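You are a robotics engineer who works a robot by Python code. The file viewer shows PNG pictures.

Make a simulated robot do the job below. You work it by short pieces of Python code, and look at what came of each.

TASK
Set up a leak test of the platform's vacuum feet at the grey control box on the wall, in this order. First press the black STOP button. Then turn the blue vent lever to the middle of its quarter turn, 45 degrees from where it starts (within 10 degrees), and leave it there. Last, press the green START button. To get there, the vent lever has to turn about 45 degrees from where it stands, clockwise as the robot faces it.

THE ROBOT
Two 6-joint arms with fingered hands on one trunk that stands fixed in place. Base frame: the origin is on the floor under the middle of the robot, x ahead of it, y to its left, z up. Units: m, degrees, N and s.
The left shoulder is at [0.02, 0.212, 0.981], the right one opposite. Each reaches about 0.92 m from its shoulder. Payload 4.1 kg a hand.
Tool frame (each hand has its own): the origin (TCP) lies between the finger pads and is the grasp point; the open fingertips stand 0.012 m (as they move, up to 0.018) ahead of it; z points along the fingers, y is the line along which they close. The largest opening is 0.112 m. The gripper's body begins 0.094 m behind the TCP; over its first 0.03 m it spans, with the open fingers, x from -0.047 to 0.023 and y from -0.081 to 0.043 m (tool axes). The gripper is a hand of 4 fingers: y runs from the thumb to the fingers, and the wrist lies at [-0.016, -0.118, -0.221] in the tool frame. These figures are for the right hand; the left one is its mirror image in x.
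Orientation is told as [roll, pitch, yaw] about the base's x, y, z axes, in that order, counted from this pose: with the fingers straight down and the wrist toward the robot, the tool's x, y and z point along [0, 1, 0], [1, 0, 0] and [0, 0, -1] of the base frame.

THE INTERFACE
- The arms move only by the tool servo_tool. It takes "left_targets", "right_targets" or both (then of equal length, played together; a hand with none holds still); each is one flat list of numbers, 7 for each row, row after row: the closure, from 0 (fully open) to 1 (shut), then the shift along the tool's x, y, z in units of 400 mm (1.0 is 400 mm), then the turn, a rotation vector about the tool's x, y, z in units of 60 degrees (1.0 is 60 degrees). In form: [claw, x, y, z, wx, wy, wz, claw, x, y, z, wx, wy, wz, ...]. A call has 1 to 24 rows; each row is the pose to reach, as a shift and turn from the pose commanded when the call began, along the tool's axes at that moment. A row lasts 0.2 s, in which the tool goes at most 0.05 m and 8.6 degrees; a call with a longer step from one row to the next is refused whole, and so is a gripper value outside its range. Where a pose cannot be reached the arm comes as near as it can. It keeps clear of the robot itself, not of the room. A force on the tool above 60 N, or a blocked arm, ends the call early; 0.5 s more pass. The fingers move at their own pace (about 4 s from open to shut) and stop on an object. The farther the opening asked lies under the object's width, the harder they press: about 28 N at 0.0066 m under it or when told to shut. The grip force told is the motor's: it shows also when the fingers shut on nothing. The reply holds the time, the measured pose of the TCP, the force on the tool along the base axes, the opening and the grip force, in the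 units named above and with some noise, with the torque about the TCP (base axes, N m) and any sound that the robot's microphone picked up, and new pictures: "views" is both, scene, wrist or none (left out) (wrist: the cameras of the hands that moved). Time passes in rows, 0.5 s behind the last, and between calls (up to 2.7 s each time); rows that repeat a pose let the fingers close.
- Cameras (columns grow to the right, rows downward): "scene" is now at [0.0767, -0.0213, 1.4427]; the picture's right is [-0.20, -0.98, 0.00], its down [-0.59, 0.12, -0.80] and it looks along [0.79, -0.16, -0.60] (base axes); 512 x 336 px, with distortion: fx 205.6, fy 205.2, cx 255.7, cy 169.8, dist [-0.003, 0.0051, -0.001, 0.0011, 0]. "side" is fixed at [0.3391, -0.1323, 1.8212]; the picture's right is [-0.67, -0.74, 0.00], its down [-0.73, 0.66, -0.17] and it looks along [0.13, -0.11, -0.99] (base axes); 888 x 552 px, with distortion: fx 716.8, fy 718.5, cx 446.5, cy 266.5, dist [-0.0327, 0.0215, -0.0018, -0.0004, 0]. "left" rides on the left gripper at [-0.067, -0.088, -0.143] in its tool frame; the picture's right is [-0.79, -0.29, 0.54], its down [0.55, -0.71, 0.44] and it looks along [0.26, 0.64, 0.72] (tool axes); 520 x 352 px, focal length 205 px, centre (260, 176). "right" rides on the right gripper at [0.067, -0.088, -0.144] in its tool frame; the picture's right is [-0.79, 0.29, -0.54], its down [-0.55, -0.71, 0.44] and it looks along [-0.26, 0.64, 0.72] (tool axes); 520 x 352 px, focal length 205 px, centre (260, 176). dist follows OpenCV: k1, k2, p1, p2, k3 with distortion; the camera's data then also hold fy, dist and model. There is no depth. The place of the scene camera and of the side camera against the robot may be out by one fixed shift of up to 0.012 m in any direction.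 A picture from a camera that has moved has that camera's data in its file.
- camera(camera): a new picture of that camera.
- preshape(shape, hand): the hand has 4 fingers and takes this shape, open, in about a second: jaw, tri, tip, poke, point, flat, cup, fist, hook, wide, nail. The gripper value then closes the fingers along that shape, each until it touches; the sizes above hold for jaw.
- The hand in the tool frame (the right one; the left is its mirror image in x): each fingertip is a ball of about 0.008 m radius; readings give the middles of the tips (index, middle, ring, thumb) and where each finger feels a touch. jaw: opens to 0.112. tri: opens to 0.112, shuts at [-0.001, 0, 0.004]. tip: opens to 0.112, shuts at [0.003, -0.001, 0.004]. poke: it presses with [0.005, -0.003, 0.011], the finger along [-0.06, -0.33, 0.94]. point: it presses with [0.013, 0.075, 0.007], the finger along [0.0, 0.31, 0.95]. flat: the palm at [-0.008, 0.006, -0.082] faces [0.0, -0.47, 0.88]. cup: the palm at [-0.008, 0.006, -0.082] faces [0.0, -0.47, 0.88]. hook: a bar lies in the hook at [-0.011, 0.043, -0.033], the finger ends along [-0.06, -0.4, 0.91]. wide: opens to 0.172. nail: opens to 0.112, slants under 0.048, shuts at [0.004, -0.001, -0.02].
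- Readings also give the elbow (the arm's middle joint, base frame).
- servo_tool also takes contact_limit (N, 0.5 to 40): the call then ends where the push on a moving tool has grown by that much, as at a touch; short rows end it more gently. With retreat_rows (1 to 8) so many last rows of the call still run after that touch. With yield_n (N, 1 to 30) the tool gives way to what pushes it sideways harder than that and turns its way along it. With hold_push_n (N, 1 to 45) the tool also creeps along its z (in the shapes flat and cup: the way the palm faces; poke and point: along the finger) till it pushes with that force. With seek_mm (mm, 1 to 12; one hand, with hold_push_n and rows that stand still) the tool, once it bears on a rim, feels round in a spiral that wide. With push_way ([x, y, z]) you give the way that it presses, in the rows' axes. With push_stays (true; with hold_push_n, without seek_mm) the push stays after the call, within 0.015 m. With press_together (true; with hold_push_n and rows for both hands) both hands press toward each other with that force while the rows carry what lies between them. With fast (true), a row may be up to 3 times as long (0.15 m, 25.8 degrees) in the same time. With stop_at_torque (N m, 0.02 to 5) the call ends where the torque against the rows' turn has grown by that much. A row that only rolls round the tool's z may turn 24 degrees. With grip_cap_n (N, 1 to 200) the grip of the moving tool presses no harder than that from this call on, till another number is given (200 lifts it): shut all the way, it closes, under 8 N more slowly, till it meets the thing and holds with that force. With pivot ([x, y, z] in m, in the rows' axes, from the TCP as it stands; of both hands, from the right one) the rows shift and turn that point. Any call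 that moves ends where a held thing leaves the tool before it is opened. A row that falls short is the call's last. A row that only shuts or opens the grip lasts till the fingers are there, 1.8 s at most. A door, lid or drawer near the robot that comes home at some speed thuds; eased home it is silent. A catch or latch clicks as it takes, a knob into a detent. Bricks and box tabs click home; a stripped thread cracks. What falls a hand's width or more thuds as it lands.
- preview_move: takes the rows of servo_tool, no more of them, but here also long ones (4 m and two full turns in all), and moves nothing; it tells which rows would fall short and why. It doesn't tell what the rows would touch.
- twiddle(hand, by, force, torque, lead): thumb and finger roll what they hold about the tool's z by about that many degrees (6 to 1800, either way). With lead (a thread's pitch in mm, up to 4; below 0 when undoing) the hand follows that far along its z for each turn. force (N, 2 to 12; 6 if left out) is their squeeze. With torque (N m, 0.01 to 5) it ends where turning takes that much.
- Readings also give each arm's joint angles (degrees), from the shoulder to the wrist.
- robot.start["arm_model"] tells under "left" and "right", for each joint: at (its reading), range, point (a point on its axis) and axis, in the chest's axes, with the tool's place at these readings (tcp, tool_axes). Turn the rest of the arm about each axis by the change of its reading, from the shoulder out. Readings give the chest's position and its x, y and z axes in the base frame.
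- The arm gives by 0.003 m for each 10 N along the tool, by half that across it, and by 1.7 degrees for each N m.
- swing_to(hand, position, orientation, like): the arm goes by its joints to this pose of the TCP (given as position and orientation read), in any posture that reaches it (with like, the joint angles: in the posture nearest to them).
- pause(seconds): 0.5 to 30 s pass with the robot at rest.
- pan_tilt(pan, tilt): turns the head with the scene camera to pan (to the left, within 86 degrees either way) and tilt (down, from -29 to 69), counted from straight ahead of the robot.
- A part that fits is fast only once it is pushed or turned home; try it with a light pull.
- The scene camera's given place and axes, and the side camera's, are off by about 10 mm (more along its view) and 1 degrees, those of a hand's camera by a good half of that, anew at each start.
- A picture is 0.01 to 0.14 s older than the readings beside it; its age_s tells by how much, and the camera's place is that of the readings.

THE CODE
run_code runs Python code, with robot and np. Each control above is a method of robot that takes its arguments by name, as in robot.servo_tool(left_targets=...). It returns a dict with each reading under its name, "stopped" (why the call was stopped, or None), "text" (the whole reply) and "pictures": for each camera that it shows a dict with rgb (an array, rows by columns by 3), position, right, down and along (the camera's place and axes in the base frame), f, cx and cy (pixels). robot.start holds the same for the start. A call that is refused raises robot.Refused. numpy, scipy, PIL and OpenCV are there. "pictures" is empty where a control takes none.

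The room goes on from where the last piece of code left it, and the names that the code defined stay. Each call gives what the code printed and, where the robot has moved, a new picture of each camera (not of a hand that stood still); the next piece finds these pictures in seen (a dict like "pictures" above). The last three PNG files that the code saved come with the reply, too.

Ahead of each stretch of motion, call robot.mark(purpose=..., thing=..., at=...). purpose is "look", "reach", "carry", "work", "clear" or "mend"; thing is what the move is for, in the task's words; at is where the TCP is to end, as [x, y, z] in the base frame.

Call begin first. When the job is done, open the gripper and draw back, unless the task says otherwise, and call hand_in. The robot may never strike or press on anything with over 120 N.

Request:
begin()

```text
The code runs in /workdir/runs/start0.
t: 0.0
left_position: [0.391, 0.0403, 1.2177]
left_orientation: [0.0, -0.1, -22.4]
left_force: [-0.5, -0.3, -0.1]
left_moment: [0.03, -0.01, -0.02]
left_grip_width: 0.1116
left_gripper_force: 0.1
left_shape: jaw
left_fingertips: [[-0.0116, 0.0635, 0.0041], [0.0109, 0.0645, 0.0034], [0.034, 0.0641, -0.0001], [0.0004, -0.0646, 0.0015]]
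left_joint angles: [-52.6, 7.1, 0.0, 91.2, -31.6, 65.8, 33.2]
left_elbow: [0.0725, 0.2759, 1.3453]
right_position: [0.3054, -0.3491, 1.2519]
right_orientation: [-0.1, 0.0, -22.4]
right_force: [0.3, 0.2, -0.5]
right_moment: [-0.01, 0.03, -0.02]
right_grip_width: 0.1115
right_gripper_force: 0.1
right_shape: jaw
right_fingertips: [[0.012, 0.0624, 0.0042], [-0.0109, 0.0636, 0.004], [-0.0345, 0.0641, 0.0004], [0.0002, -0.064, 0.0022]]
right_joint angles: [-35.6, -18.1, 0.0, 96.9, -46.3, 88.0, 47.7]
right_elbow: [-0.0488, -0.3827, 1.3051]
chest position: [0.0, -0.0, 0.9797]
chest axes: [[1.0, 0.0, 0.0], [0.0, 1.0, 0.0], [0.0, 0.0, 1.0]]
head pan, tilt: [-11.3, 36.7]
at 0 s; pictures: scene, right, left, side
```

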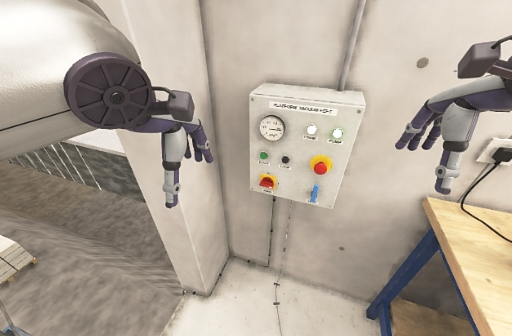

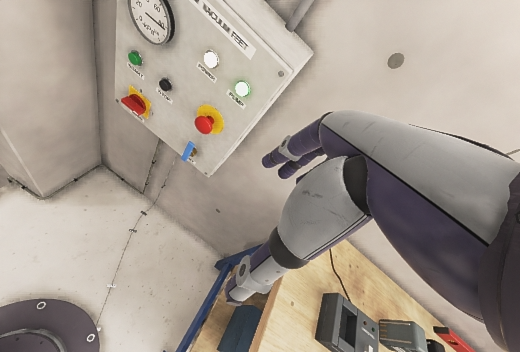

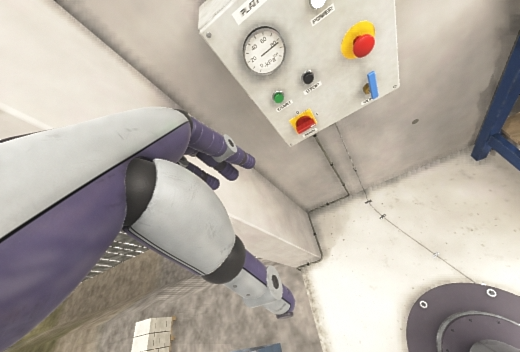

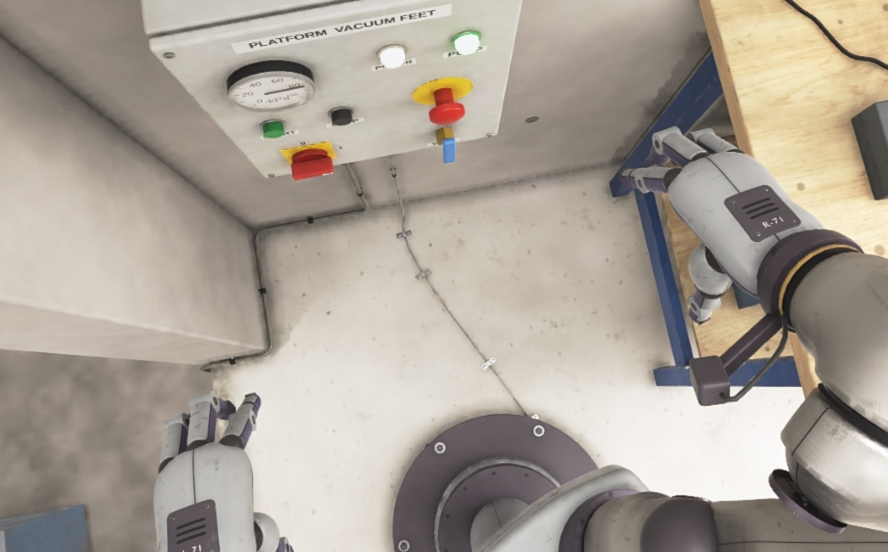

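```python
from PIL import Image
import pickle
S=robot.start
print(S.keys())
print(S['arm_model'])
P0=S['pictures']
for k,p in P0.items():
    print(k,{a:b for a,b in p.items() if a!='rgb'})
def crop(p,box,s,name):
    im=Image.fromarray(np.asarray(p['rgb']).astype(np.uint8)).crop(box)
    im=im.resize((im.width*s,im.height*s),Image.BICUBIC); im.save(name)
crop(P0['scene'],(235,75,375,220),7,'a.png')
crop(P0['side'],(130,0,540,200),3,'b.png')
crop(P0['right'],(100,0,320,190),5,'c.png')
```

```text
dict_keys(['stopped', 'text', 't', 'left_position', 'left_orientation', 'left_force', 'left_moment', 'left_grip_width', 'left_gripper_force', 'left_shape', 'left_fingertips', 'left_joint angles', 'left_elbow', 'right_position', 'right_orientation', 'right_force', 'right_moment', 'right_grip_width', 'right_gripper_force', 'right_shape', 'right_fingertips', 'right_joint angles', 'right_elbow', 'chest position', 'chest axes', 'head pan, tilt', 'pictures', 'arm_model'])
{'left': {'at': [-52.62, 7.1, 0.0, 91.22, -31.64, 65.82, 33.18], 'range': [[-129.0, 129.0], [-84.0, 118.0], [0.0, 0.0], [2.0, 147.0], [-164.0, 164.0], [-115.0, 115.0], [-172.0, 172.0]], 'point': [[0.02, 0.1566, -0.1514], [0.02, 0.2119, 0.0], [0.0284, 0.2396, 0.1079], [0.0698, 0.2758, 0.3651], [0.127, 0.2134, 0.4123], [0.2869, 0.1008, 0.4585], [0.326, 0.0848, 0.4027]], 'axis': [[0.0, 0.3429, 0.9394], [0.7946, 0.5703, -0.2082], [0.0, 0.0, 0.0], [0.7946, 0.5703, -0.2082], [-0.6008, 0.7882, -0.1336], [0.7226, 0.6068, 0.331], [-0.558, 0.2294, 0.7975]], 'slides': [False, False, False, False, False, False, False], 'tcp': [0.3904, 0.0405, 0.2374], 'tool_axes': [[0.3815, 0.9244, 0.0011], [0.9244, -0.3815, 0.0019], [0.0021, 0.0002, -1.0]]}, 'right': {'at': [-35.56, -18.05, 0.0, 96.95, -46.26, 88.0, 47.74], 'range': [[-129.0,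 129.0], [-84.0, 118.0], [0.0, 0.0], [2.0, 147.0], [-164.0, 164.0], [-115.0, 115.0], [-172.0, 172.0]], 'point': [[0.02, -0.1566, -0.1514], [0.02, -0.2119, 0.0], [-0.0082, -0.2672, 0.0928], [-0.0457, -0.3813, 0.3269], [0.0203, -0.3551, 0.3928], [0.1908, -0.3184, 0.4926], [0.2297, -0.3345, 0.4367]], 'axis': [[0.0, 0.3429, -0.9394], [-0.5815, 0.7642, 0.279], [0.0, 0.0, 0.0], [-0.5815, 0.7642, 0.279], [0.7983, 0.47, 0.3766], [-0.2889, 0.8475, -0.4454], [0.556, -0.2302, -0.7987]], 'slides': [False, False, False, False, False, False, False], 'tcp': [0.3063, -0.3483, 0.2712], 'tool_axes': [[0.3825, 0.9239, 0.0], [0.924, -0.3825, 0.0], [0.0, 0.0, -1.0]]}}
scene {'position': array([ 0.0767, -0.0213,  1.4427]), 'right': array([-0.1956, -0.9807,  0.    ]), 'down': array([-0.5864,  0.1169, -0.8016]), 'along': array([ 0.7861, -0.1568, -0.5979]), 'f': 205.6, 'cx': 255.7, 'cy': 169.8, 'fy': 205.2, 'dist': array([-0.003 ,  0.0051, -0.001 ,  0.0011,  0.    ]), 'model': 'radial', 'age_s': 0.088}
right {'position': array([ 0.2512, -0.252 ,  1.3958]), 'right': array([-0.0397, -0.8416,  0.5387]), 'down': array([-0.8679, -0.2382, -0.436 ]), 'along': array([ 0.4951, -0.4848, -0.7209]), 'f': 205.1, 'cx': 260.0, 'cy': 176.0, 'age_s': 0.1}
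left {'position': array([0.2821, 0.0121, 1.362 ]), 'right': array([-0.5655, -0.6234, -0.54  ]), 'down': array([-0.4446,  0.7819, -0.437 ]), 'along': array([ 0.6947, -0.0071, -0.7193]), 'f': 205.1, 'cx': 260.0, 'cy': 176.0, 'age_s': 0.088}
side {'position': array([ 0.3391, -0.1323,  1.8212]), 'right': array([-0.6676, -0.7445,  0.    ]), 'down': array([-0.7335,  0.6578, -0.171 ]), 'along': array([ 0.1273, -0.1142, -0.9853]), 'f': 716.8, 'cx': 446.5, 'cy': 266.5, 'fy': 718.5, 'dist': array([-0.0327,  0.0215, -0.0018, -0.0004,  0.    ]), 'model': 'radial', 'age_s': 0.088}
at 0 s; pictures: a.png, b.png, c.png
```

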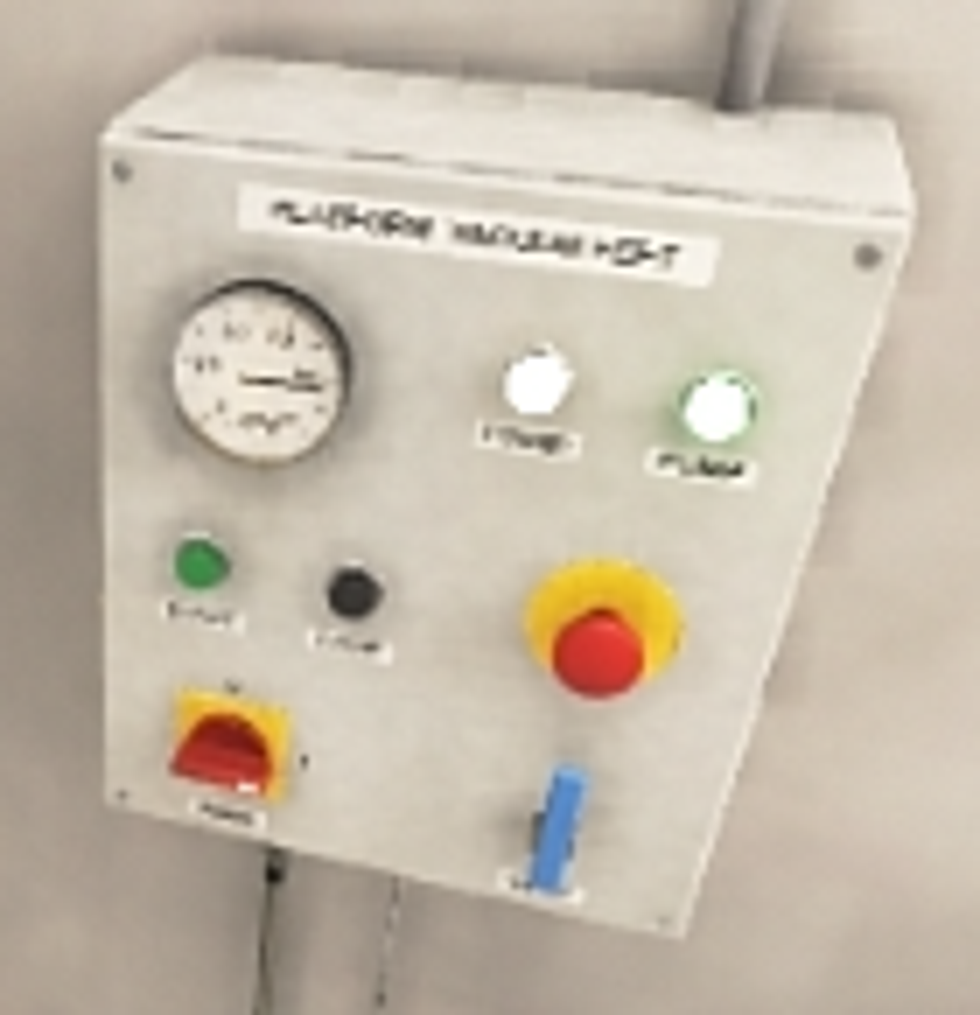

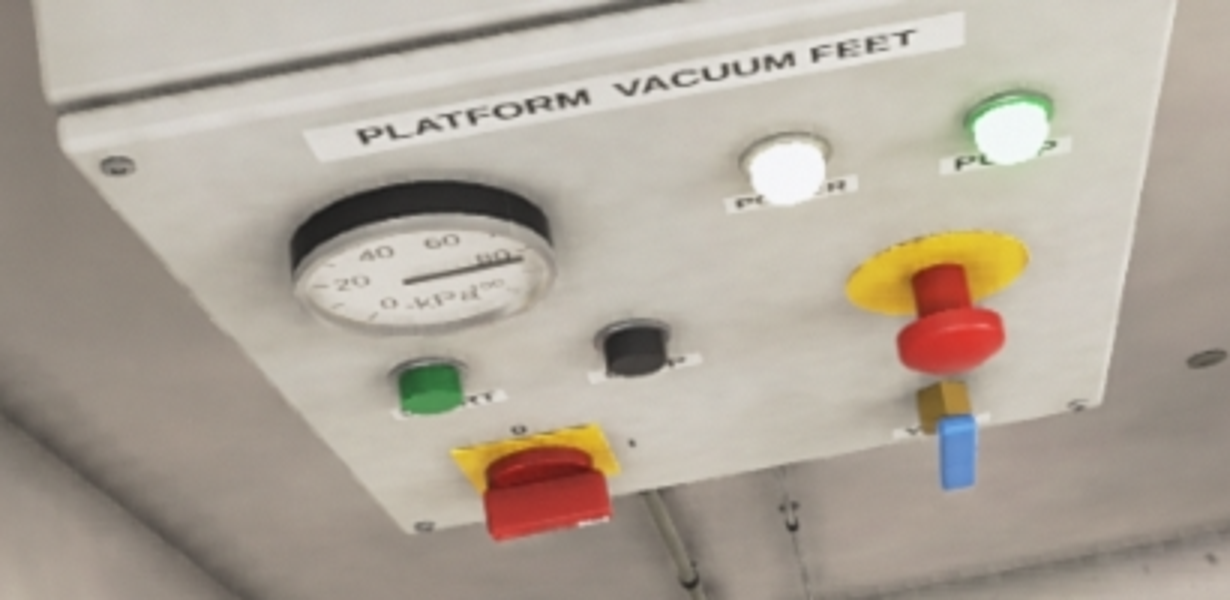

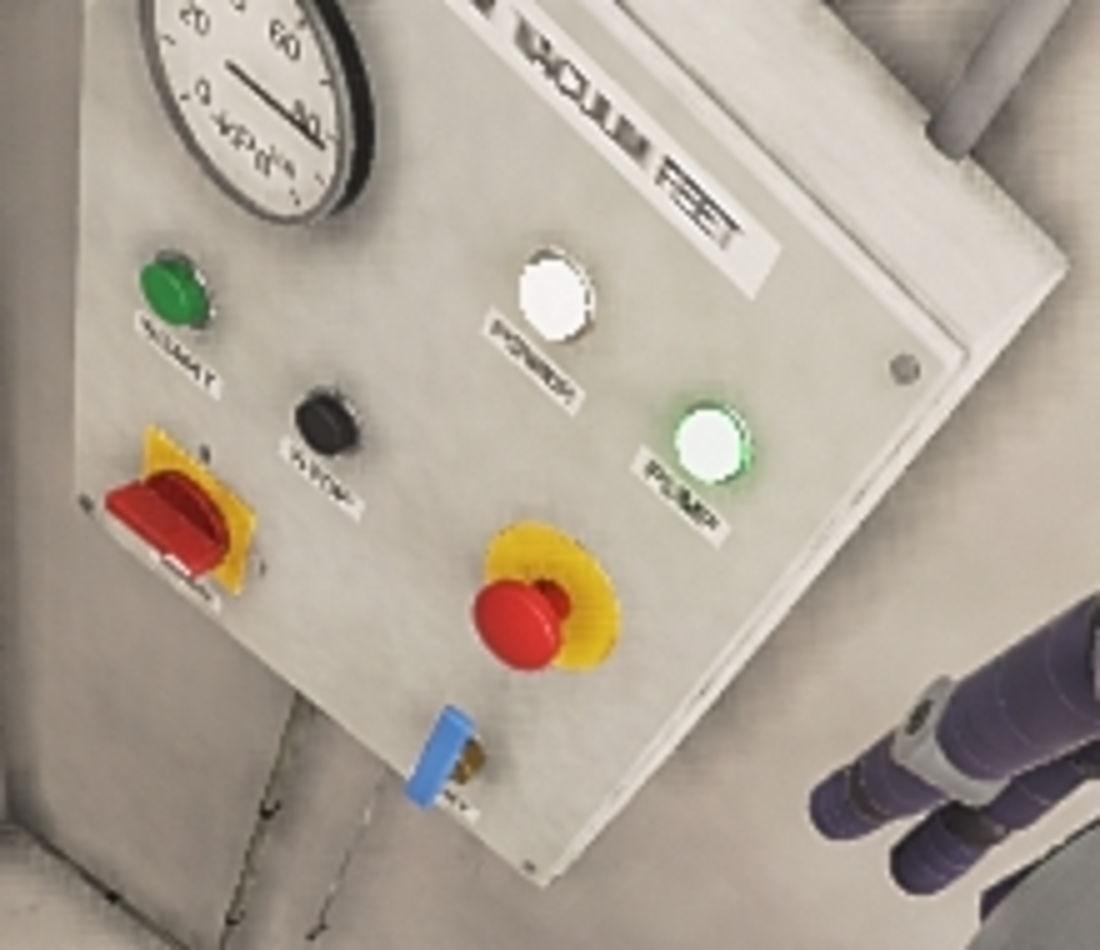

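```python
crop(P0['left'],(190,0,410,160),5,'a.png')
crop(P0['side'],(415,100,485,175),12,'b.png')
ims=[]
for k,box in [('scene',(299,178,329,208)),('right',(174,136,204,166)),('left',(355,68,389,102))]:
    ims.append(np.array(Image.fromarray(P0[k]['rgb']).crop(box).resize((480,480),Image.BICUBIC)))
Image.fromarray(np.hstack(ims)).save('c.png')
```

```text
at 0 s; pictures: a.png, b.png, c.png
```

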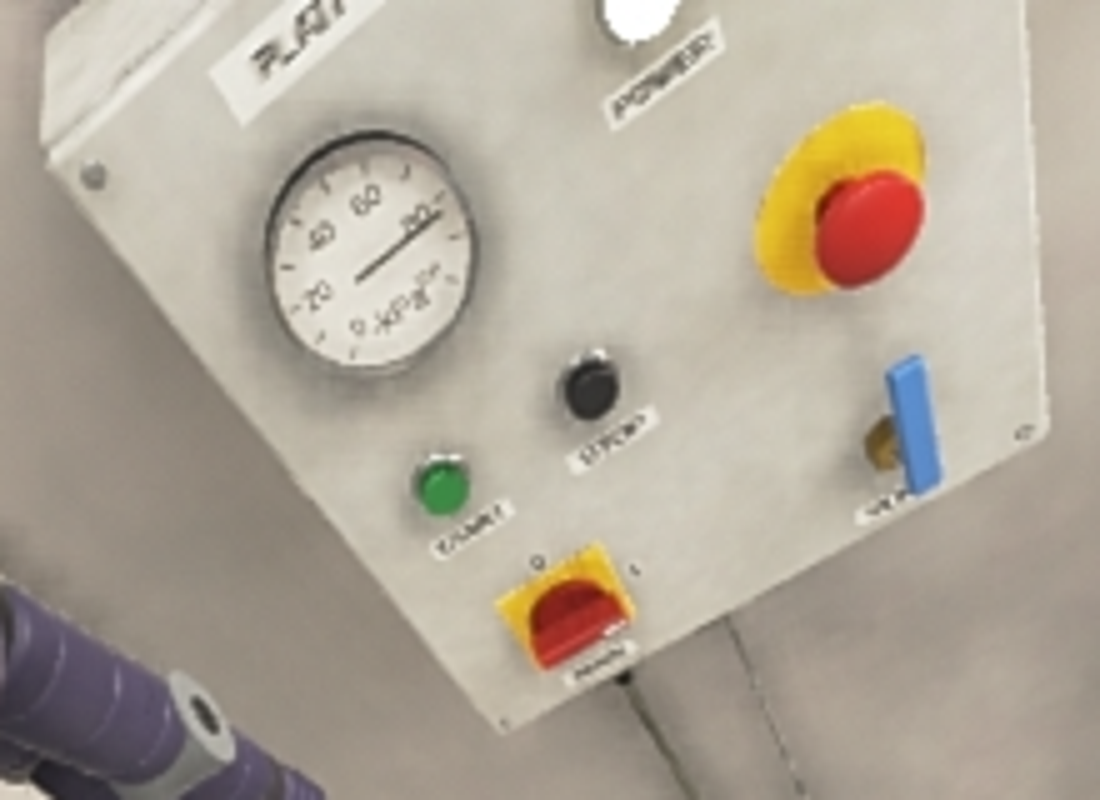

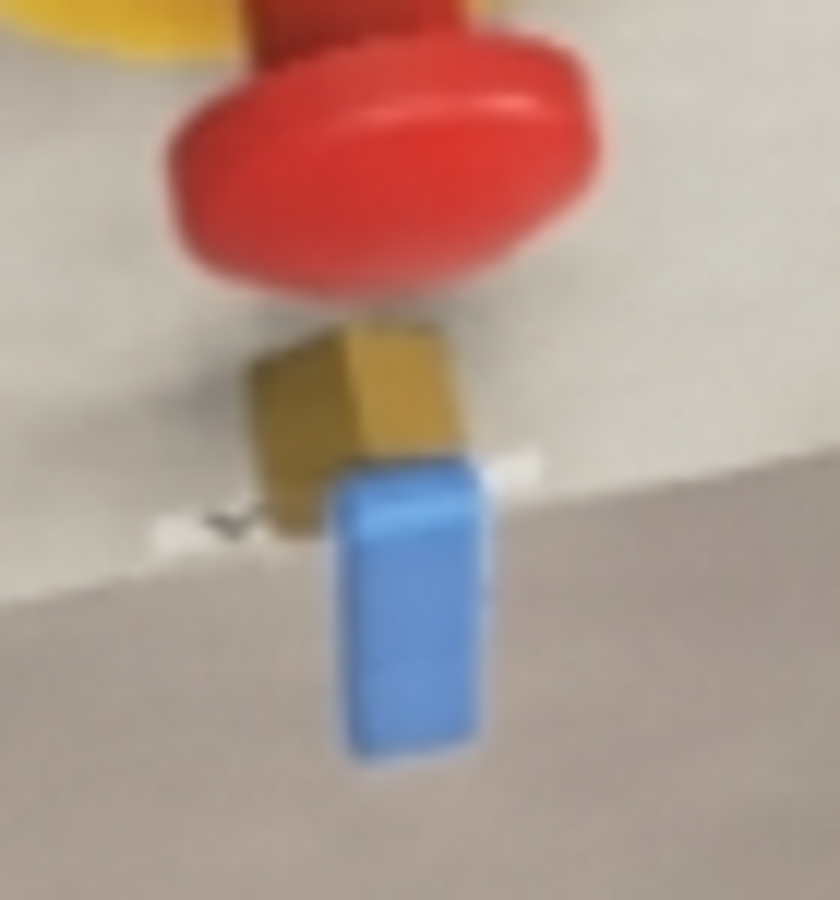

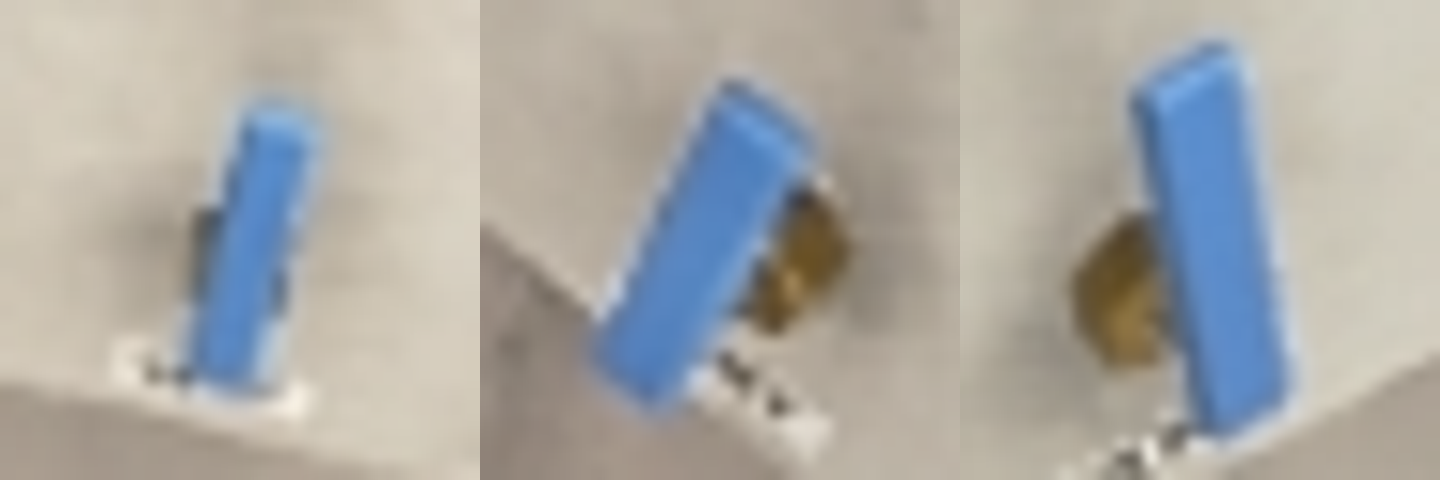

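```python
import cv2
from scipy.optimize import least_squares
from scipy.spatial.transform import Rotation as Rot
np.set_printoptions(precision=4,suppress=True)
def camR(p):
    R=np.array([p['right'],p['down'],p['along']]).T
    u,_,vt=np.linalg.svd(R); return u@vt
def proj(p,X,d=np.zeros(6)):
    R=camR(p); c=p['position']+R@d[:3]; R=R@Rot.from_rotvec(d[3:]).as_matrix()
    q=(np.atleast_2d(X)-c)@R
    x=q[:,0]/q[:,2]; y=q[:,1]/q[:,2]
    if 'dist' in p:
        k1,k2,p1,p2,k3=p['dist']; r2=x*x+y*y; k=1+k1*r2+k2*r2**2+k3*r2**3
        x,y=x*k+2*p1*x*y+p2*(r2+2*x*x), y*k+p1*(r2+2*y*y)+2*p2*x*y
    return np.c_[p['f']*x+p['cx'],p.get('fy',p['f'])*y+p['cy']]
def cv(o,s,d): return {k:np.array(v)/s+o for k,v in d.items()}
O={}
O['scene']=cv((235,75),7,dict(sTL=(121,170),sTR=(867,256),sBL=(122,796),sBR=(665,920),green=(199,566),black=(352,595),estop=(597,657),lt=(570,781),lb=(546,889),aTL=(241,183),aTR=(720,238),aBL=(238,229),aBR=(713,287),yel=(604,622)))
O['side']=cv((130,0),3,dict(sTL=(117,166),sBL=(424,526),sBR=(1078,405),green=(432,399),black=(636,361),estop=(952,348),lt=(958,430),lb=(958,488),aTL=(303,131),aTR=(964,12),aBL=(320,162),aBR=(963,45),yel=(937,272)))
O['right']=cv((100,0),5,dict(sTR=(904,369),sBL=(85,503),sBR=(529,866),green=(166,294),black=(320,427),estop=(512,626),aTR=(781,250),aBR=(753,299),yel=(552,597)))
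O['right'].update(cv((174,136),16,dict(lt=(270,135),lb=(148,385))))
O['left']=cv((190,0),5,dict(sTL=(93,176),sBL=(504,723),sBR=(1024,432),green=(444,490),black=(593,393),estop=(875,230),aTL=(209,72),aBL=(244,125),yel=(840,199)))
O['left'].update(cv((355,68),480/34,dict(lt=(238,88),lb=(290,418))))
names=sorted({n for o in O.values() for n in o}); cams=list(O)
def res(v):
    X=v[:3*len(names)].reshape(-1,3); D=v[3*len(names):].reshape(-1,6); r=[]
    for i,c in enumerate(cams):
        for n,uv in O[c].items(): r+=list((proj(P0[c],X[names.index(n)],D[i])[0]-uv)/0.5)
        s=1 if c in('scene','side') else .55
        r+=list(D[i,:3]/(s*np.array([.006,.006,.009])))+list(D[i,3:]/np.radians(.6*s))
    return np.array(r)
v0=np.r_[np.tile([.55,-.25,1.1],len(names)),np.zeros(24)]
sol=least_squares(res,v0,x_scale=.01)
X=dict(zip(names,sol.x[:3*len(names)].reshape(-1,3))); D=dict(zip(cams,sol.x[3*len(names):].reshape(-1,6)))
print(sol.cost,np.abs(sol.fun).max())
for n in names: print(n,X[n])
for c in cams: print(c,D[c][:3],np.degrees(D[c][3:]))
pl=np.array([X[n] for n in names if n[0] in 'sa']); c0=pl.mean(0)
n_=np.linalg.svd(pl-c0)[2][2]; n_*=np.sign(n_[0]); print(n_,np.degrees(np.arctan2(n_[1],n_[0])))
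N=np.array([n_[0],n_[1],0]);N/=np.linalg.norm(N); U=np.array([0,0,1.]); RT=np.cross(N,U)
for n in names: print(n,np.array([RT,U,-n_])@(X[n]-c0))
```

```text
13.177545194643843 1.4689902678784392
aBL [ 0.6911 -0.1846  1.2258]
aBR [ 0.5877 -0.3542  1.2274]
aTL [ 0.6909 -0.1851  1.2452]
aTR [ 0.5877 -0.3542  1.2463]
black [ 0.6468 -0.2389  1.0537]
estop [ 0.5678 -0.3301  1.06  ]
green [ 0.6877 -0.1713  1.0533]
lb [ 0.5591 -0.325   0.9218]
lt [ 0.5597 -0.3255  0.9939]
sBL [ 0.7235 -0.1379  0.8739]
sBR [ 0.5617 -0.4015  0.8804]
sTL [ 0.7191 -0.1375  1.2456]
sTR [ 0.5632 -0.4015  1.2452]
yel [ 0.5943 -0.3463  1.0597]
scene [-0.0003 -0.0059  0.0058] [ 0.6609  0.0276 -0.2767]
side [-0.0002  0.0013 -0.0119] [-0.0965 -0.4522  0.0828]
right [-0.0012  0.0013 -0.006 ] [ 0.136  -0.3414  0.3108]
left [ 0.0025 -0.0008  0.007 ] [-0.1246  0.4609 -0.2823]
[ 0.8558 -0.5173  0.0064] -31.151854363324397
aBL [-0.0988  0.077   0.0002]
aBR [0.0998 0.0787 0.001 ]
aTL [-0.0983  0.0965  0.    ]
aTR [0.0998 0.0976 0.0009]
black [-0.0294 -0.0951  0.0112]
estop [ 0.0895 -0.0887  0.0316]
green [-0.1084 -0.0954  0.0112]
lb [ 0.0896 -0.227   0.0425]
lt [ 0.0898 -0.1548  0.0413]
sBL [-0.1555 -0.2748 -0.0011]
sBR [ 0.1537 -0.2684  0.001 ]
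sTL [-0.1537  0.0969  0.0005]
sTR [ 0.153   0.0965 -0.0027]
yel [ 0.0896 -0.089   0.0005]
at 0 s; pictures: none, as the robot has not moved
```

```python
def W(u,z,h): # panel coordinates -> base
    return np.array([c0[0],c0[1],0])+RT*u+U*z-N*h
def PC(p):
    p=np.asarray(p); return np.stack([(p-c0)@RT,p[...,2],-(p-c0)@N],-1)
def rect(p,d,u0,z0,half,h,px=480):
    g=(np.arange(px)+.5)/px*2*half-half
    uu,zz=np.meshgrid(u0+g,z0-g)
    Xw=np.array([c0[0],c0[1],0])+uu.reshape(-1,1)*RT+zz.reshape(-1,1)*U-N*h
    uv=(proj(p,Xw,d)-.5).astype(np.float32).reshape(px,px,2)
    im=cv2.remap(np.ascontiguousarray(p['rgb']),uv[...,0],uv[...,1],cv2.INTER_CUBIC)
    ov=im.copy()
    for k in np.arange(-int(half/.01),int(half/.01)+1):
        q=int(px/2+k*.01/half*px/2); col=(255,0,0) if k==0 else (0,0,0)
        cv2.line(ov,(q,0),(q,px),col,1);cv2.line(ov,(0,q),(px,q),col,1)
    return cv2.addWeighted(im,.7,ov,.3,0)
rows=[np.hstack([rect(P0[c],D[c],.0897,.958,.06,h,360) for c in cams]) for h in (0,.022,.042)]
Image.fromarray(np.vstack(rows)).save('a.png')
rows=[np.hstack([rect(P0[c],D[c],u,1.0535,.03,h,300) for c in cams]) for u in(-.0294,-.1084) for h in (0,.013)]
Image.fromarray(np.vstack(rows)).save('b.png')
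```

```text
at 0 s; pictures: a.png, b.png
```

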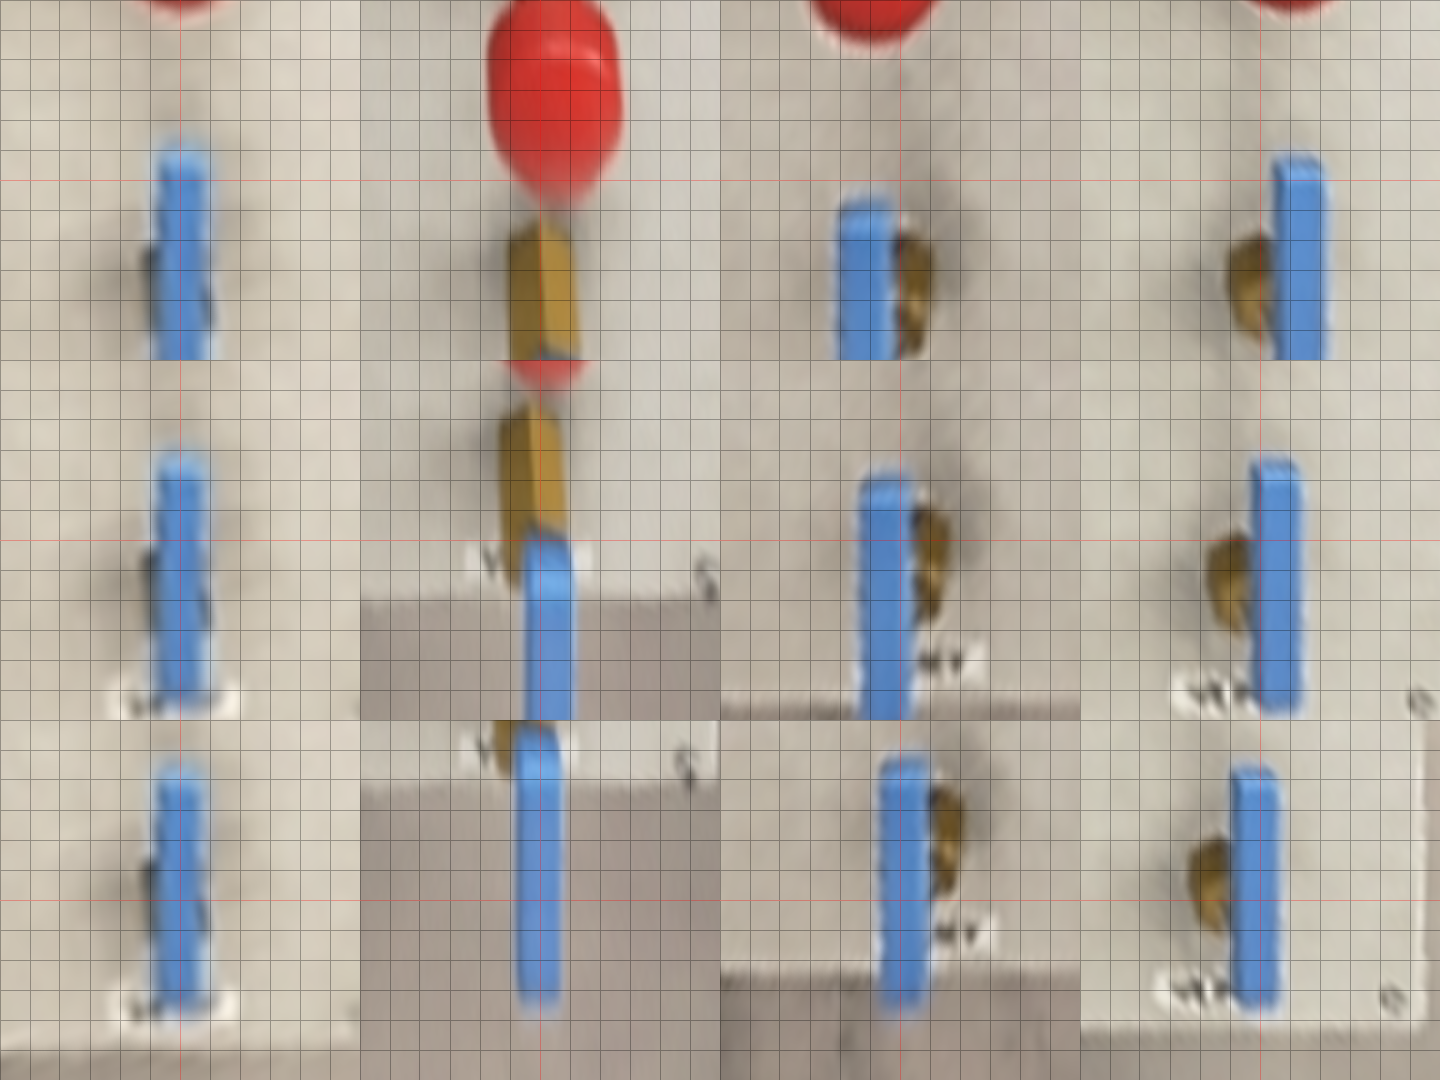

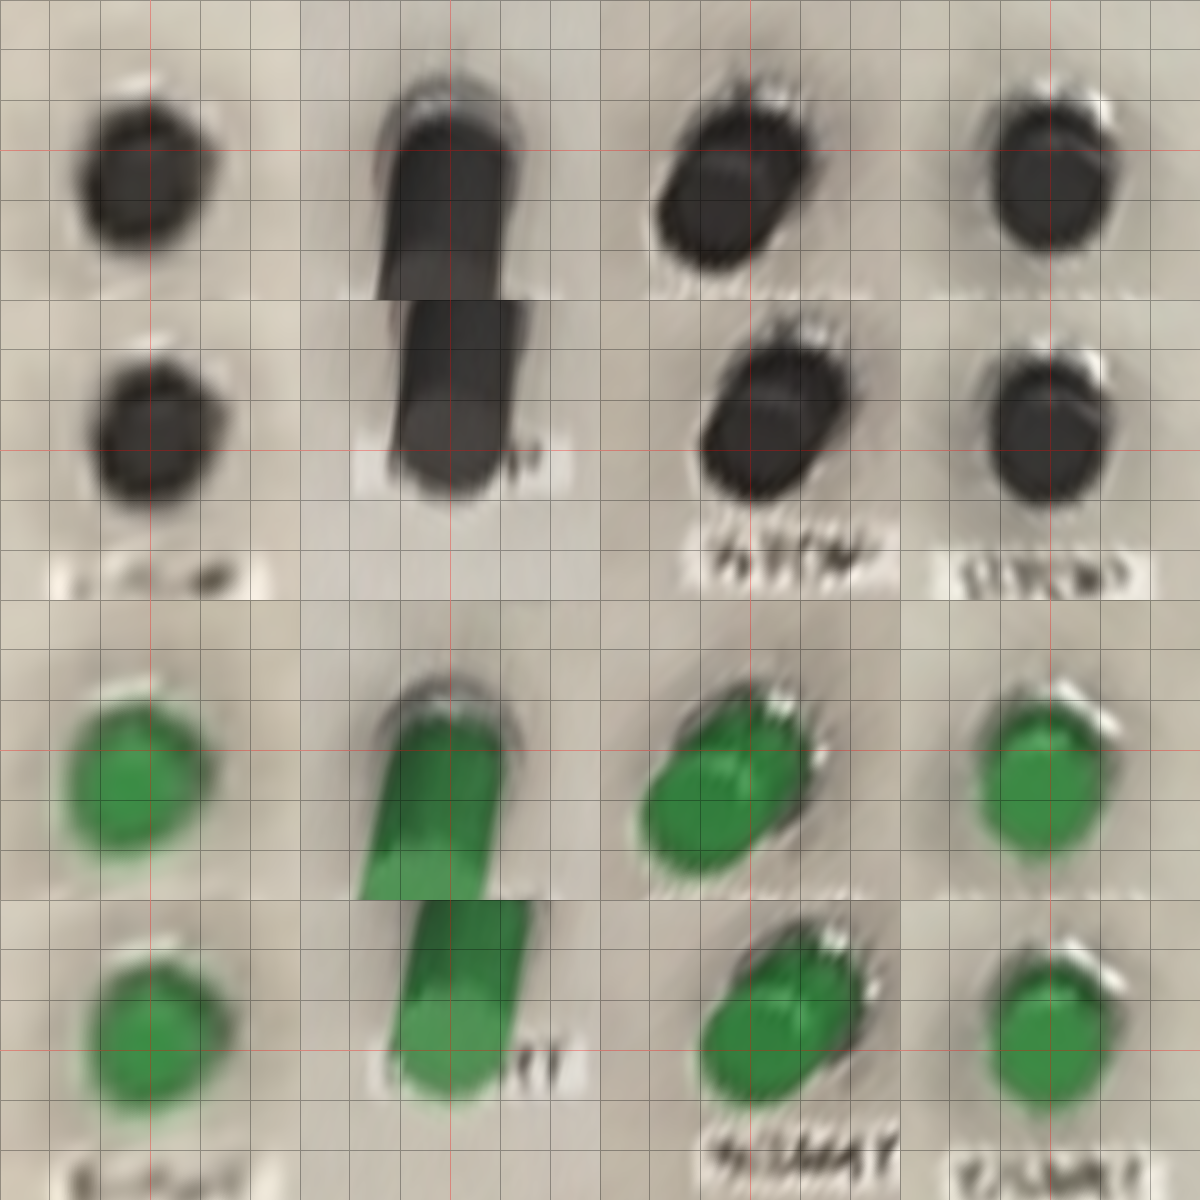

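```python
AM=S['arm_model']; CH=np.array(S['chest position'])
R0=np.array([[0,1,0],[1,0,0],[0,0,-1.]]).T
def o2R(o): return Rot.from_euler('xyz',o,degrees=True).as_matrix()@R0
def R2o(R): return Rot.from_matrix(R@R0.T).as_euler('xyz',degrees=True)
def fk(h,q,pts=False):
    m=AM[h]; R=np.eye(3); t=np.zeros(3); out=[]
    for i in range(7):
        a=np.array(m['axis'][i]); p=np.array(m['point'][i]); out.append(R@p+t+CH)
        if not a.any(): continue
        Ri=Rot.from_rotvec(a/np.linalg.norm(a)*np.radians(q[i]-m['at'][i])).as_matrix()
        t=R@(p-Ri@p)+t; R=R@Ri
    r=(R@np.array(m['tcp'])+t+CH, R@np.array(m['tool_axes']).T)
    return r+(np.array(out),) if pts else r
IDX=[0,1,3,4,5,6]
def ik(h,p,R,q0):
    rg=np.array(AM[h]['range'])[IDX]
    def f(x):
        q=np.zeros(7);q[IDX]=x; pp,RR=fk(h,q)
        return np.r_[(pp-p)*5,Rot.from_matrix(RR@R.T).as_rotvec()]
    s=least_squares(f,np.clip(np.array(q0)[IDX],rg[:,0]+.1,rg[:,1]-.1),bounds=(rg[:,0],rg[:,1]),max_nfev=60)
    q=np.zeros(7);q[IDX]=s.x; return q,np.linalg.norm(s.fun)
print(o2R(S['left_orientation']),fk('left',S['left_joint angles']))
Rw=np.array([-RT,U,N]).T   # z into wall, y up
def ori(h,shape,roll,down=0,yaw=0):
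    f=np.array({'poke':[-.06,-.33,.94],'point':[0,.31,.95],'tip':[0,0,1]}[shape],float); f/=np.linalg.norm(f)
    if h=='left': f[0]*=-1
    A=Rot.align_vectors([[0,0,1]],[f])[0].as_matrix()
    return Rot.from_rotvec(U*np.radians(yaw)).as_matrix()@Rot.from_rotvec(-RT*np.radians(down)).as_matrix()@Rot.from_rotvec(N*np.radians(roll)).as_matrix()@Rw@A
TIP={'poke':np.array([.005,-.003,.011]),'point':np.array([.013,.075,.007]),'tip':np.zeros(3)}
np.set_printoptions(precision=3,linewidth=200)
for h in('left','right'):
  for sh in('poke','point','tip'):
    for roll in(-90,-45,0,45,90,135):
      if sh=='tip' and roll==0: continue
      R=ori(h,sh,roll,10); tp=TIP[sh]*([-1,1,1] if h=='left' else 1)
      s=''
      for tgt in (W(-.0294,1.0535,.013),W(.075,.985,.03)):
        best=None
        for q0 in (AM[h]['at'],np.array(AM[h]['at'])*[1,1,1,1,1,-1,1]):
            q,e=ik(h,tgt-R@tp,R,q0); c=e*1e4+np.abs(q-AM[h]['at']).sum()
            if best is None or c<best[0]: best=(c,q,e)
        s+=f'{best[1].round()} e={best[2]:.2f} | '
      print(h,sh,roll,s)
```

```text
[[ 0.3811  0.9245  0.0016]
 [ 0.9245 -0.3811 -0.0007]
 [ 0.      0.0017 -1.    ]] (array([0.3905, 0.0404, 1.2172]), array([[ 0.3811,  0.9246,  0.0018],
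       [ 0.9246, -0.3811, -0.0009],
       [-0.0001,  0.002 , -1.    ]]))
left poke -90 [-55.  83.   0.  27.  81. -82.  -3.] e=0.00 | [-62. 101.   0.   2.  84. -87. -11.] e=0.04 | 
left poke -45 [-50.  81.   0.  58.  38. -91.   2.] e=0.00 | [-58.  96.   0.  42.  44. -94.  -3.] e=0.00 | 
left poke 0 [-37.  76.   0.  79.  -9. -98. -15.] e=0.00 | [ -46.   88.    0.   73.   -1. -103.  -19.] e=0.00 | 
left poke 45 [-24.  66.   0.  83. -53. -78. -31.] e=0.00 | [-33.  73.   0.  88. -43. -84. -43.] e=0.00 | 
left poke 90 [ -21.   60.    0.   68. -101.  -56.  -18.] e=0.00 | [-31.  61.   0.  84. -80. -49. -41.] e=0.00 | 
left poke 135 [ -27.   72.    0.   17. -160.  -74.   13.] e=0.02 | [ -35.   64.    0.   54. -156.  -46.    9.] e=0.00 | 
left point -90 [-54.  59.   0.  75.  66. -50.  24.] e=0.00 | [-63.  71.   0.  68.  71. -58.  28.] e=0.00 | 
left point -45 [-50.  61.   0.  90.  37. -63.   8.] e=0.00 | [-60.  74.   0.  82.  45. -70.   8.] e=0.00 | 
left point 0 [-41.  58.   0. 100.  10. -66. -21.] e=0.00 | [-52.  70.   0.  96.  20. -75. -22.] e=0.00 | 
left point 45 [-35.  50.   0. 101. -11. -52. -53.] e=0.00 | [-45.  60.   0. 103.   2. -63. -59.] e=0.00 | 
left point 90 [-36.  44.   0.  94. -23. -26. -84.] e=0.00 | [ -46.   52.    0.   98.   -1.  -36. -100.] e=0.00 | 
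left point 135 [ -32.   45.    0.   81. -161.   -2.   10.] e=0.06 | [ -40.   50.    0.   91. -164.   15.   18.] e=0.03 | 
left tip -90 [-51.  67.   0.  56.  77. -62.   8.] e=0.00 | [-59.  79.   0.  48.  81. -69.  11.] e=0.00 | 
left tip -45 [-49.  68.   0.  72.  40. -73.   1.] e=0.00 | [-58.  81.   0.  64.  47. -79.  -0.] e=0.00 | 
left tip 45 [-33.  59.   0.  91. -29. -62. -43.] e=0.00 | [-43.  68.   0.  93. -17. -70. -52.] e=0.00 | 
left tip 90 [-31.  53.   0.  88. -62. -36. -53.] e=0.00 | [-42.  59.   0.  93. -36. -39. -74.] e=0.00 | 
left tip 135 [ -30.   53.    0.   72. -142.  -23.  -11.] e=0.00 | [-46.  57.   0.  86. -62.  -4. -81.] e=0.00 | 
right poke -90 [ -2.  19.   0. 123. -32. -39. -78.] e=0.00 | [ 17.  17.   0. 137. -48. -55. -78.] e=0.00 | 
right poke -45 [ -1.  37.   0. 129. -19. -97. -67.] e=0.00 | [  18.   40.    0.  140.  -40. -111.  -72.] e=0.00 | 
right poke 0 [ -13.   50.    0.  110.   18. -115.  -35.] e=0.19 | [  -3.   44.    0.  127.   15. -115.  -27.] e=0.40 | 
right poke 45 [ -21.   61.    0.   77.   55. -115.   -6.] e=0.17 | [ -13.   55.    0.   99.   61. -115.   15.] e=0.28 | 
right poke 90 [ -24.   67.    0.   43.   80. -115.    8.] e=0.01 | [ -16.   58.    0.   77.   87. -111.   36.] e=0.00 | 
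right poke 135 [ -22.   60.    0.   30.  111. -107.   25.] e=0.00 | [-14.  44.   0.  74. 113. -89.  48.] e=0.00 | 
right point -90 [  -1.   17.    0.  131. -161.   55.   64.] e=0.00 | [  -6.   16.    0.  139.   23.  -62. -116.] e=0.00 | 
right point -45 [   0.   29.    0.  137. -164.   86.  113.] e=0.01 | [ -3.  33.   0. 145.  19. -98. -64.] e=0.00 | 
right point 0 [  -7.   42.    0.  133. -147.  105.  160.] e=0.00 | [ -10.   49.    0.  135.   37. -111.  -16.] e=0.00 | 
right point 45 [-27.  50.   0.  98.  63. -94.  -0.] e=0.00 | [ -18.   51.    0.  119.   57. -102.   21.] e=0.00 | 
right point 90 [-29.  49.   0.  81.  79. -86.  26.] e=0.00 | [-22.  45.   0. 107.  72. -88.  48.] e=0.00 | 
right point 135 [-28.  42.   0.  75.  92. -75.  53.] e=0.00 | [-22.  34.   0. 103.  82. -72.  74.] e=0.00 | 
right tip -90 [ -14.   23.    0.  117.   16.  -41. -114.] e=0.00 | [   1.   21.    0.  137.   -5.  -58. -102.] e=0.00 | 
right tip -45 [-13.  35.   0. 122.  11. -85. -72.] e=0.00 | [   2.   37.    0.  139.   -3. -103.  -67.] e=0.00 | 
right tip 45 [ -22.   54.    0.   87.   58. -106.   -5.] e=0.00 | [ -13.   53.    0.  108.   56. -113.   15.] e=0.00 | 
right tip 90 [-24.  52.   0.  70.  82. -98.  19.] e=0.00 | [-16.  47.   0.  97.  79. -95.  40.] e=0.00 | 
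right tip 135 [-22.  45.   0.  66. 104. -83.  43.] e=0.00 | [-14.  36.   0.  94.  96. -73.  61.] e=0.00 |
at 0 s; pictures: none, as the robot has not moved
```

```python
def ray(p,uv,d=np.zeros(6)):
    R=camR(p); c=p['position']+R@d[:3]; R=R@Rot.from_rotvec(d[3:]).as_matrix()
    K=np.array([[p['f'],0,p['cx']],[0,p.get('fy',p['f']),p['cy']],[0,0,1.]])
    xy=cv2.undistortPoints(np.array([[uv]],float),K,np.array(p.get('dist',np.zeros(5)),float))[0,0]
    v=R@np.r_[xy,1]; return c,v/np.linalg.norm(v)
for c,uv in(('side',(205,368)),('side',(268,355)),('side',(258,232)),('scene',(207,295)),('scene',(231,256)),('scene',(183,290))):
    o,v=ray(P0[c],uv,D[c]); p=o-v*o[2]/v[2]; print(c,p,PC(p))
TP=np.array([-.013,.075,.007])
RL=ori('left','point',-65,5,0)
pA=W(-.0294,1.0535,.013+.06)-RL@TP
qA,e=ik('left',pA,RL,[-52,60,0,80,50,-55,15]); print(qA,e,pA,R2o(RL))
q0=np.array(S['left_joint angles'])
for s in np.linspace(0,1,11):
    p,R,pts=fk('left',q0+(qA-q0)*s,True)
    print(round(s,1),'tip',PC(p+R@TP),'ring',PC(p+R@[.052,.045,-.013]),'cam',PC(p+R@[-.067,-.088,-.143]),'wrist',PC(pts[5]),'elbow',pts[3])
print('right hand',PC(np.array(S['right_position'])))
for t in(W(.07,.985,.025),W(.118,.98,.025),W(-.108,1.0535,.005)): print(ik('left',t-RL@TP,RL,qA))
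```

```text
side [0.797 0.304 0.   ] [-0.572  0.     0.162]
side [0.715 0.162 0.   ] [-0.408  0.     0.16 ]
side [ 0.98  -0.022  0.   ] [-0.387  0.    -0.163]
scene [0.731 0.167 0.   ] [-0.42   0.     0.149]
scene [ 0.974 -0.013  0.   ] [-0.392  0.    -0.153]
scene [0.792 0.322 0.   ] [-0.585  0.     0.177]
[-55.548  58.407   0.     98.699  44.16  -71.24   29.539] 2.5800834715688092e-12 [ 0.535 -0.238  1.015] [-76.698 -21.913  37.08 ]
0.0 tip [-0.134  1.21   0.298] ring [-0.194  1.23   0.338] cam [-0.056  1.36   0.452] wrist [-0.134  1.438  0.494] elbow [0.07  0.276 1.345]
0.1 tip [-0.056  1.196  0.247] ring [-0.122  1.203  0.281] cam [-0.019  1.342  0.418] wrist [-0.112  1.404  0.456] elbow [0.089 0.248 1.345]
0.2 tip [0.013 1.187 0.205] ring [-0.055  1.18   0.234] cam [0.015 1.324 0.387] wrist [-0.09   1.366  0.424] elbow [0.107 0.22  1.343]
0.3 tip [0.067 1.183 0.168] ring [0.001 1.162 0.195] cam [0.043 1.304 0.359] wrist [-0.067  1.324  0.396] elbow [0.125 0.192 1.338]
0.4 tip [0.103 1.179 0.133] ring [0.043 1.146 0.161] cam [0.066 1.281 0.334] wrist [-0.046  1.28   0.374] elbow [0.141 0.164 1.33 ]
0.5 tip [0.119 1.173 0.101] ring [0.067 1.129 0.13 ] cam [0.082 1.256 0.31 ] wrist [-0.025  1.234  0.358] elbow [0.156 0.136 1.32 ]
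0.6 tip [0.116 1.161 0.073] ring [0.073 1.109 0.104] cam [0.092 1.226 0.29 ] wrist [-0.005  1.188  0.347] elbow [0.17  0.109 1.306]
0.7 tip [0.095 1.141 0.052] ring [0.062 1.083 0.086] cam [0.097 1.192 0.275] wrist [0.014 1.141 0.342] elbow [0.182 0.082 1.291]
0.8 tip [0.06  1.114 0.043] ring [0.038 1.053 0.078] cam [0.097 1.154 0.264] wrist [0.031 1.094 0.342] elbow [0.193 0.056 1.272]
0.9 tip [0.017 1.084 0.049] ring [0.003 1.02  0.084] cam [0.095 1.114 0.261] wrist [0.046 1.048 0.346] elbow [0.202 0.031 1.252]
1.0 tip [-0.029  1.054  0.073] ring [-0.037  0.988  0.107] cam [0.092 1.073 0.265] wrist [0.06  1.003 0.355] elbow [0.21  0.008 1.229]
right hand [0.241 1.252 0.246]
(array([-61.041,  76.518,   0.   ,  74.136,  51.437, -68.699,  22.727]), np.float64(1.7476831798948975e-15))
(array([-64.916,  80.753,   0.   ,  65.454,  56.658, -67.731,  17.569]), np.float64(3.5443152472545924e-11))
(array([-44.55 ,  60.319,   0.   ,  88.175,  35.045, -61.429,  27.8  ]), np.float64(1.82476033856938e-09))
at 0 s; pictures: none, as the robot has not moved
```

```python
for roll,down,(u,z,h) in[(-45,15,(-.04,1.075,.14)),(-30,20,(-.045,1.08,.14)),(-15,20,(-.05,1.08,.14))]:
    Rr=ori('left','point',roll,down,0)
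    pA=W(u,z,h)-Rr@TP
    qA,e=ik('left',pA,Rr,[-52,60,0,80,50,-55,15]); print(qA,e,pA,R2o(Rr))
    for s in np.linspace(0,1,9):
        p,R,pts=fk('left',q0+(qA-q0)*s,True)
        print(round(s,2),'tip',PC(p+R@TP),'cam',PC(p+R@[-.067,-.088,-.143]),'wrist',PC(pts[5]),'elbow',pts[3])
print(PC(P0['right']['position']),PC(P0['scene']['position']),PC(P0['side']['position']))
```

```text
[-56.606  44.316   0.    117.752  43.178 -69.256  11.623] 5.3037515545254506e-12 [ 0.483 -0.174  1.027] [-56.16  -34.682  23.681]
0.0 tip [-0.134  1.21   0.298] cam [-0.056  1.36   0.452] wrist [-0.134  1.438  0.494] elbow [0.07  0.276 1.345]
0.12 tip [-0.04   1.187  0.25 ] cam [-0.013  1.332  0.424] wrist [-0.109  1.392  0.458] elbow [0.087 0.251 1.346]
0.25 tip [0.037 1.174 0.214] cam [0.023 1.304 0.4  ] wrist [-0.085  1.343  0.43 ] elbow [0.103 0.225 1.344]
0.38 tip [0.089 1.166 0.183] cam [0.051 1.275 0.38 ] wrist [-0.062  1.291  0.411] elbow [0.118 0.199 1.34 ]
0.5 tip [0.111 1.159 0.155] cam [0.071 1.243 0.363] wrist [-0.041  1.239  0.401] elbow [0.132 0.173 1.334]
0.62 tip [0.104 1.146 0.13 ] cam [0.082 1.208 0.348] wrist [-0.023  1.187  0.399] elbow [0.146 0.147 1.326]
0.75 tip [0.072 1.125 0.114] cam [0.086 1.17  0.337] wrist [-0.006  1.137  0.404] elbow [0.157 0.121 1.315]
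0.88 tip [0.02  1.099 0.116] cam [0.083 1.129 0.333] wrist [0.008 1.091 0.416] elbow [0.168 0.095 1.303]
1.0 tip [-0.04   1.075  0.14 ] cam [0.075 1.088 0.337] wrist [0.019 1.049 0.434] elbow [0.177 0.07  1.288]
[-53.505  39.235   0.    120.697  38.057 -63.165  -3.243] 4.879416524190768e-10 [ 0.489 -0.152  1.028] [-39.126 -41.878   8.521]
0.0 tip [-0.134  1.21   0.298] cam [-0.056  1.36   0.452] wrist [-0.134  1.438  0.494] elbow [0.07  0.276 1.345]
0.12 tip [-0.049  1.186  0.254] cam [-0.02   1.33   0.428] wrist [-0.114  1.394  0.461] elbow [0.085 0.254 1.346]
0.25 tip [0.022 1.171 0.221] cam [0.011 1.3   0.409] wrist [-0.094  1.346  0.436] elbow [0.1   0.233 1.344]
0.38 tip [0.07  1.162 0.194] cam [0.036 1.269 0.392] wrist [-0.076  1.297  0.419] elbow [0.114 0.211 1.342]
0.5 tip [0.093 1.155 0.167] cam [0.053 1.236 0.377] wrist [-0.06   1.247  0.409] elbow [0.128 0.189 1.337]
0.62 tip [0.089 1.143 0.144] cam [0.064 1.201 0.363] wrist [-0.046  1.198  0.407] elbow [0.141 0.168 1.331]
0.75 tip [0.06  1.126 0.127] cam [0.068 1.164 0.352] wrist [-0.033  1.152  0.412] elbow [0.154 0.146 1.323]
0.88 tip [0.013 1.103 0.124] cam [0.065 1.124 0.345] wrist [-0.023  1.108  0.423] elbow [0.166 0.125 1.313]
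1.0 tip [-0.045  1.08   0.14 ] cam [0.056 1.083 0.344] wrist [-0.014  1.069  0.439] elbow [0.177 0.104 1.302]
[-49.294  37.576   0.    124.65   27.498 -63.696 -12.358] 3.565357088095588e-15 [ 0.499 -0.132  1.024] [-21.844 -49.182  -9.04 ]
0.0 tip [-0.134  1.21   0.298] cam [-0.056  1.36   0.452] wrist [-0.134  1.438  0.494] elbow [0.07  0.276 1.345]
0.12 tip [-0.058  1.184  0.254] cam [-0.025  1.326  0.429] wrist [-0.117  1.393  0.462] elbow [0.085 0.256 1.345]
0.25 tip [0.006 1.165 0.221] cam [0.001 1.292 0.41 ] wrist [-0.102  1.345  0.437] elbow [0.1   0.237 1.344]
0.38 tip [0.05  1.153 0.193] cam [0.021 1.256 0.394] wrist [-0.088  1.294  0.419] elbow [0.115 0.217 1.341]
0.5 tip [0.072 1.143 0.169] cam [0.035 1.219 0.38 ] wrist [-0.077  1.244  0.41 ] elbow [0.13  0.198 1.337]
0.62 tip [0.069 1.132 0.147] cam [0.044 1.181 0.368] wrist [-0.067  1.195  0.408] elbow [0.145 0.178 1.331]
0.75 tip [0.045 1.117 0.132] cam [0.046 1.142 0.359] wrist [-0.059  1.148  0.413] elbow [0.159 0.16  1.323]
0.88 tip [0.003 1.098 0.129] cam [0.042 1.101 0.353] wrist [-0.053  1.104  0.424] elbow [0.173 0.141 1.313]
1.0 tip [-0.05  1.08  0.14] cam [0.03  1.061 0.353] wrist [-0.049  1.065  0.44 ] elbow [0.187 0.123 1.303]
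[0.186 1.396 0.342] [0.079 1.443 0.611] [0.039 1.821 0.329]
at 0 s; pictures: none, as the robot has not moved
```

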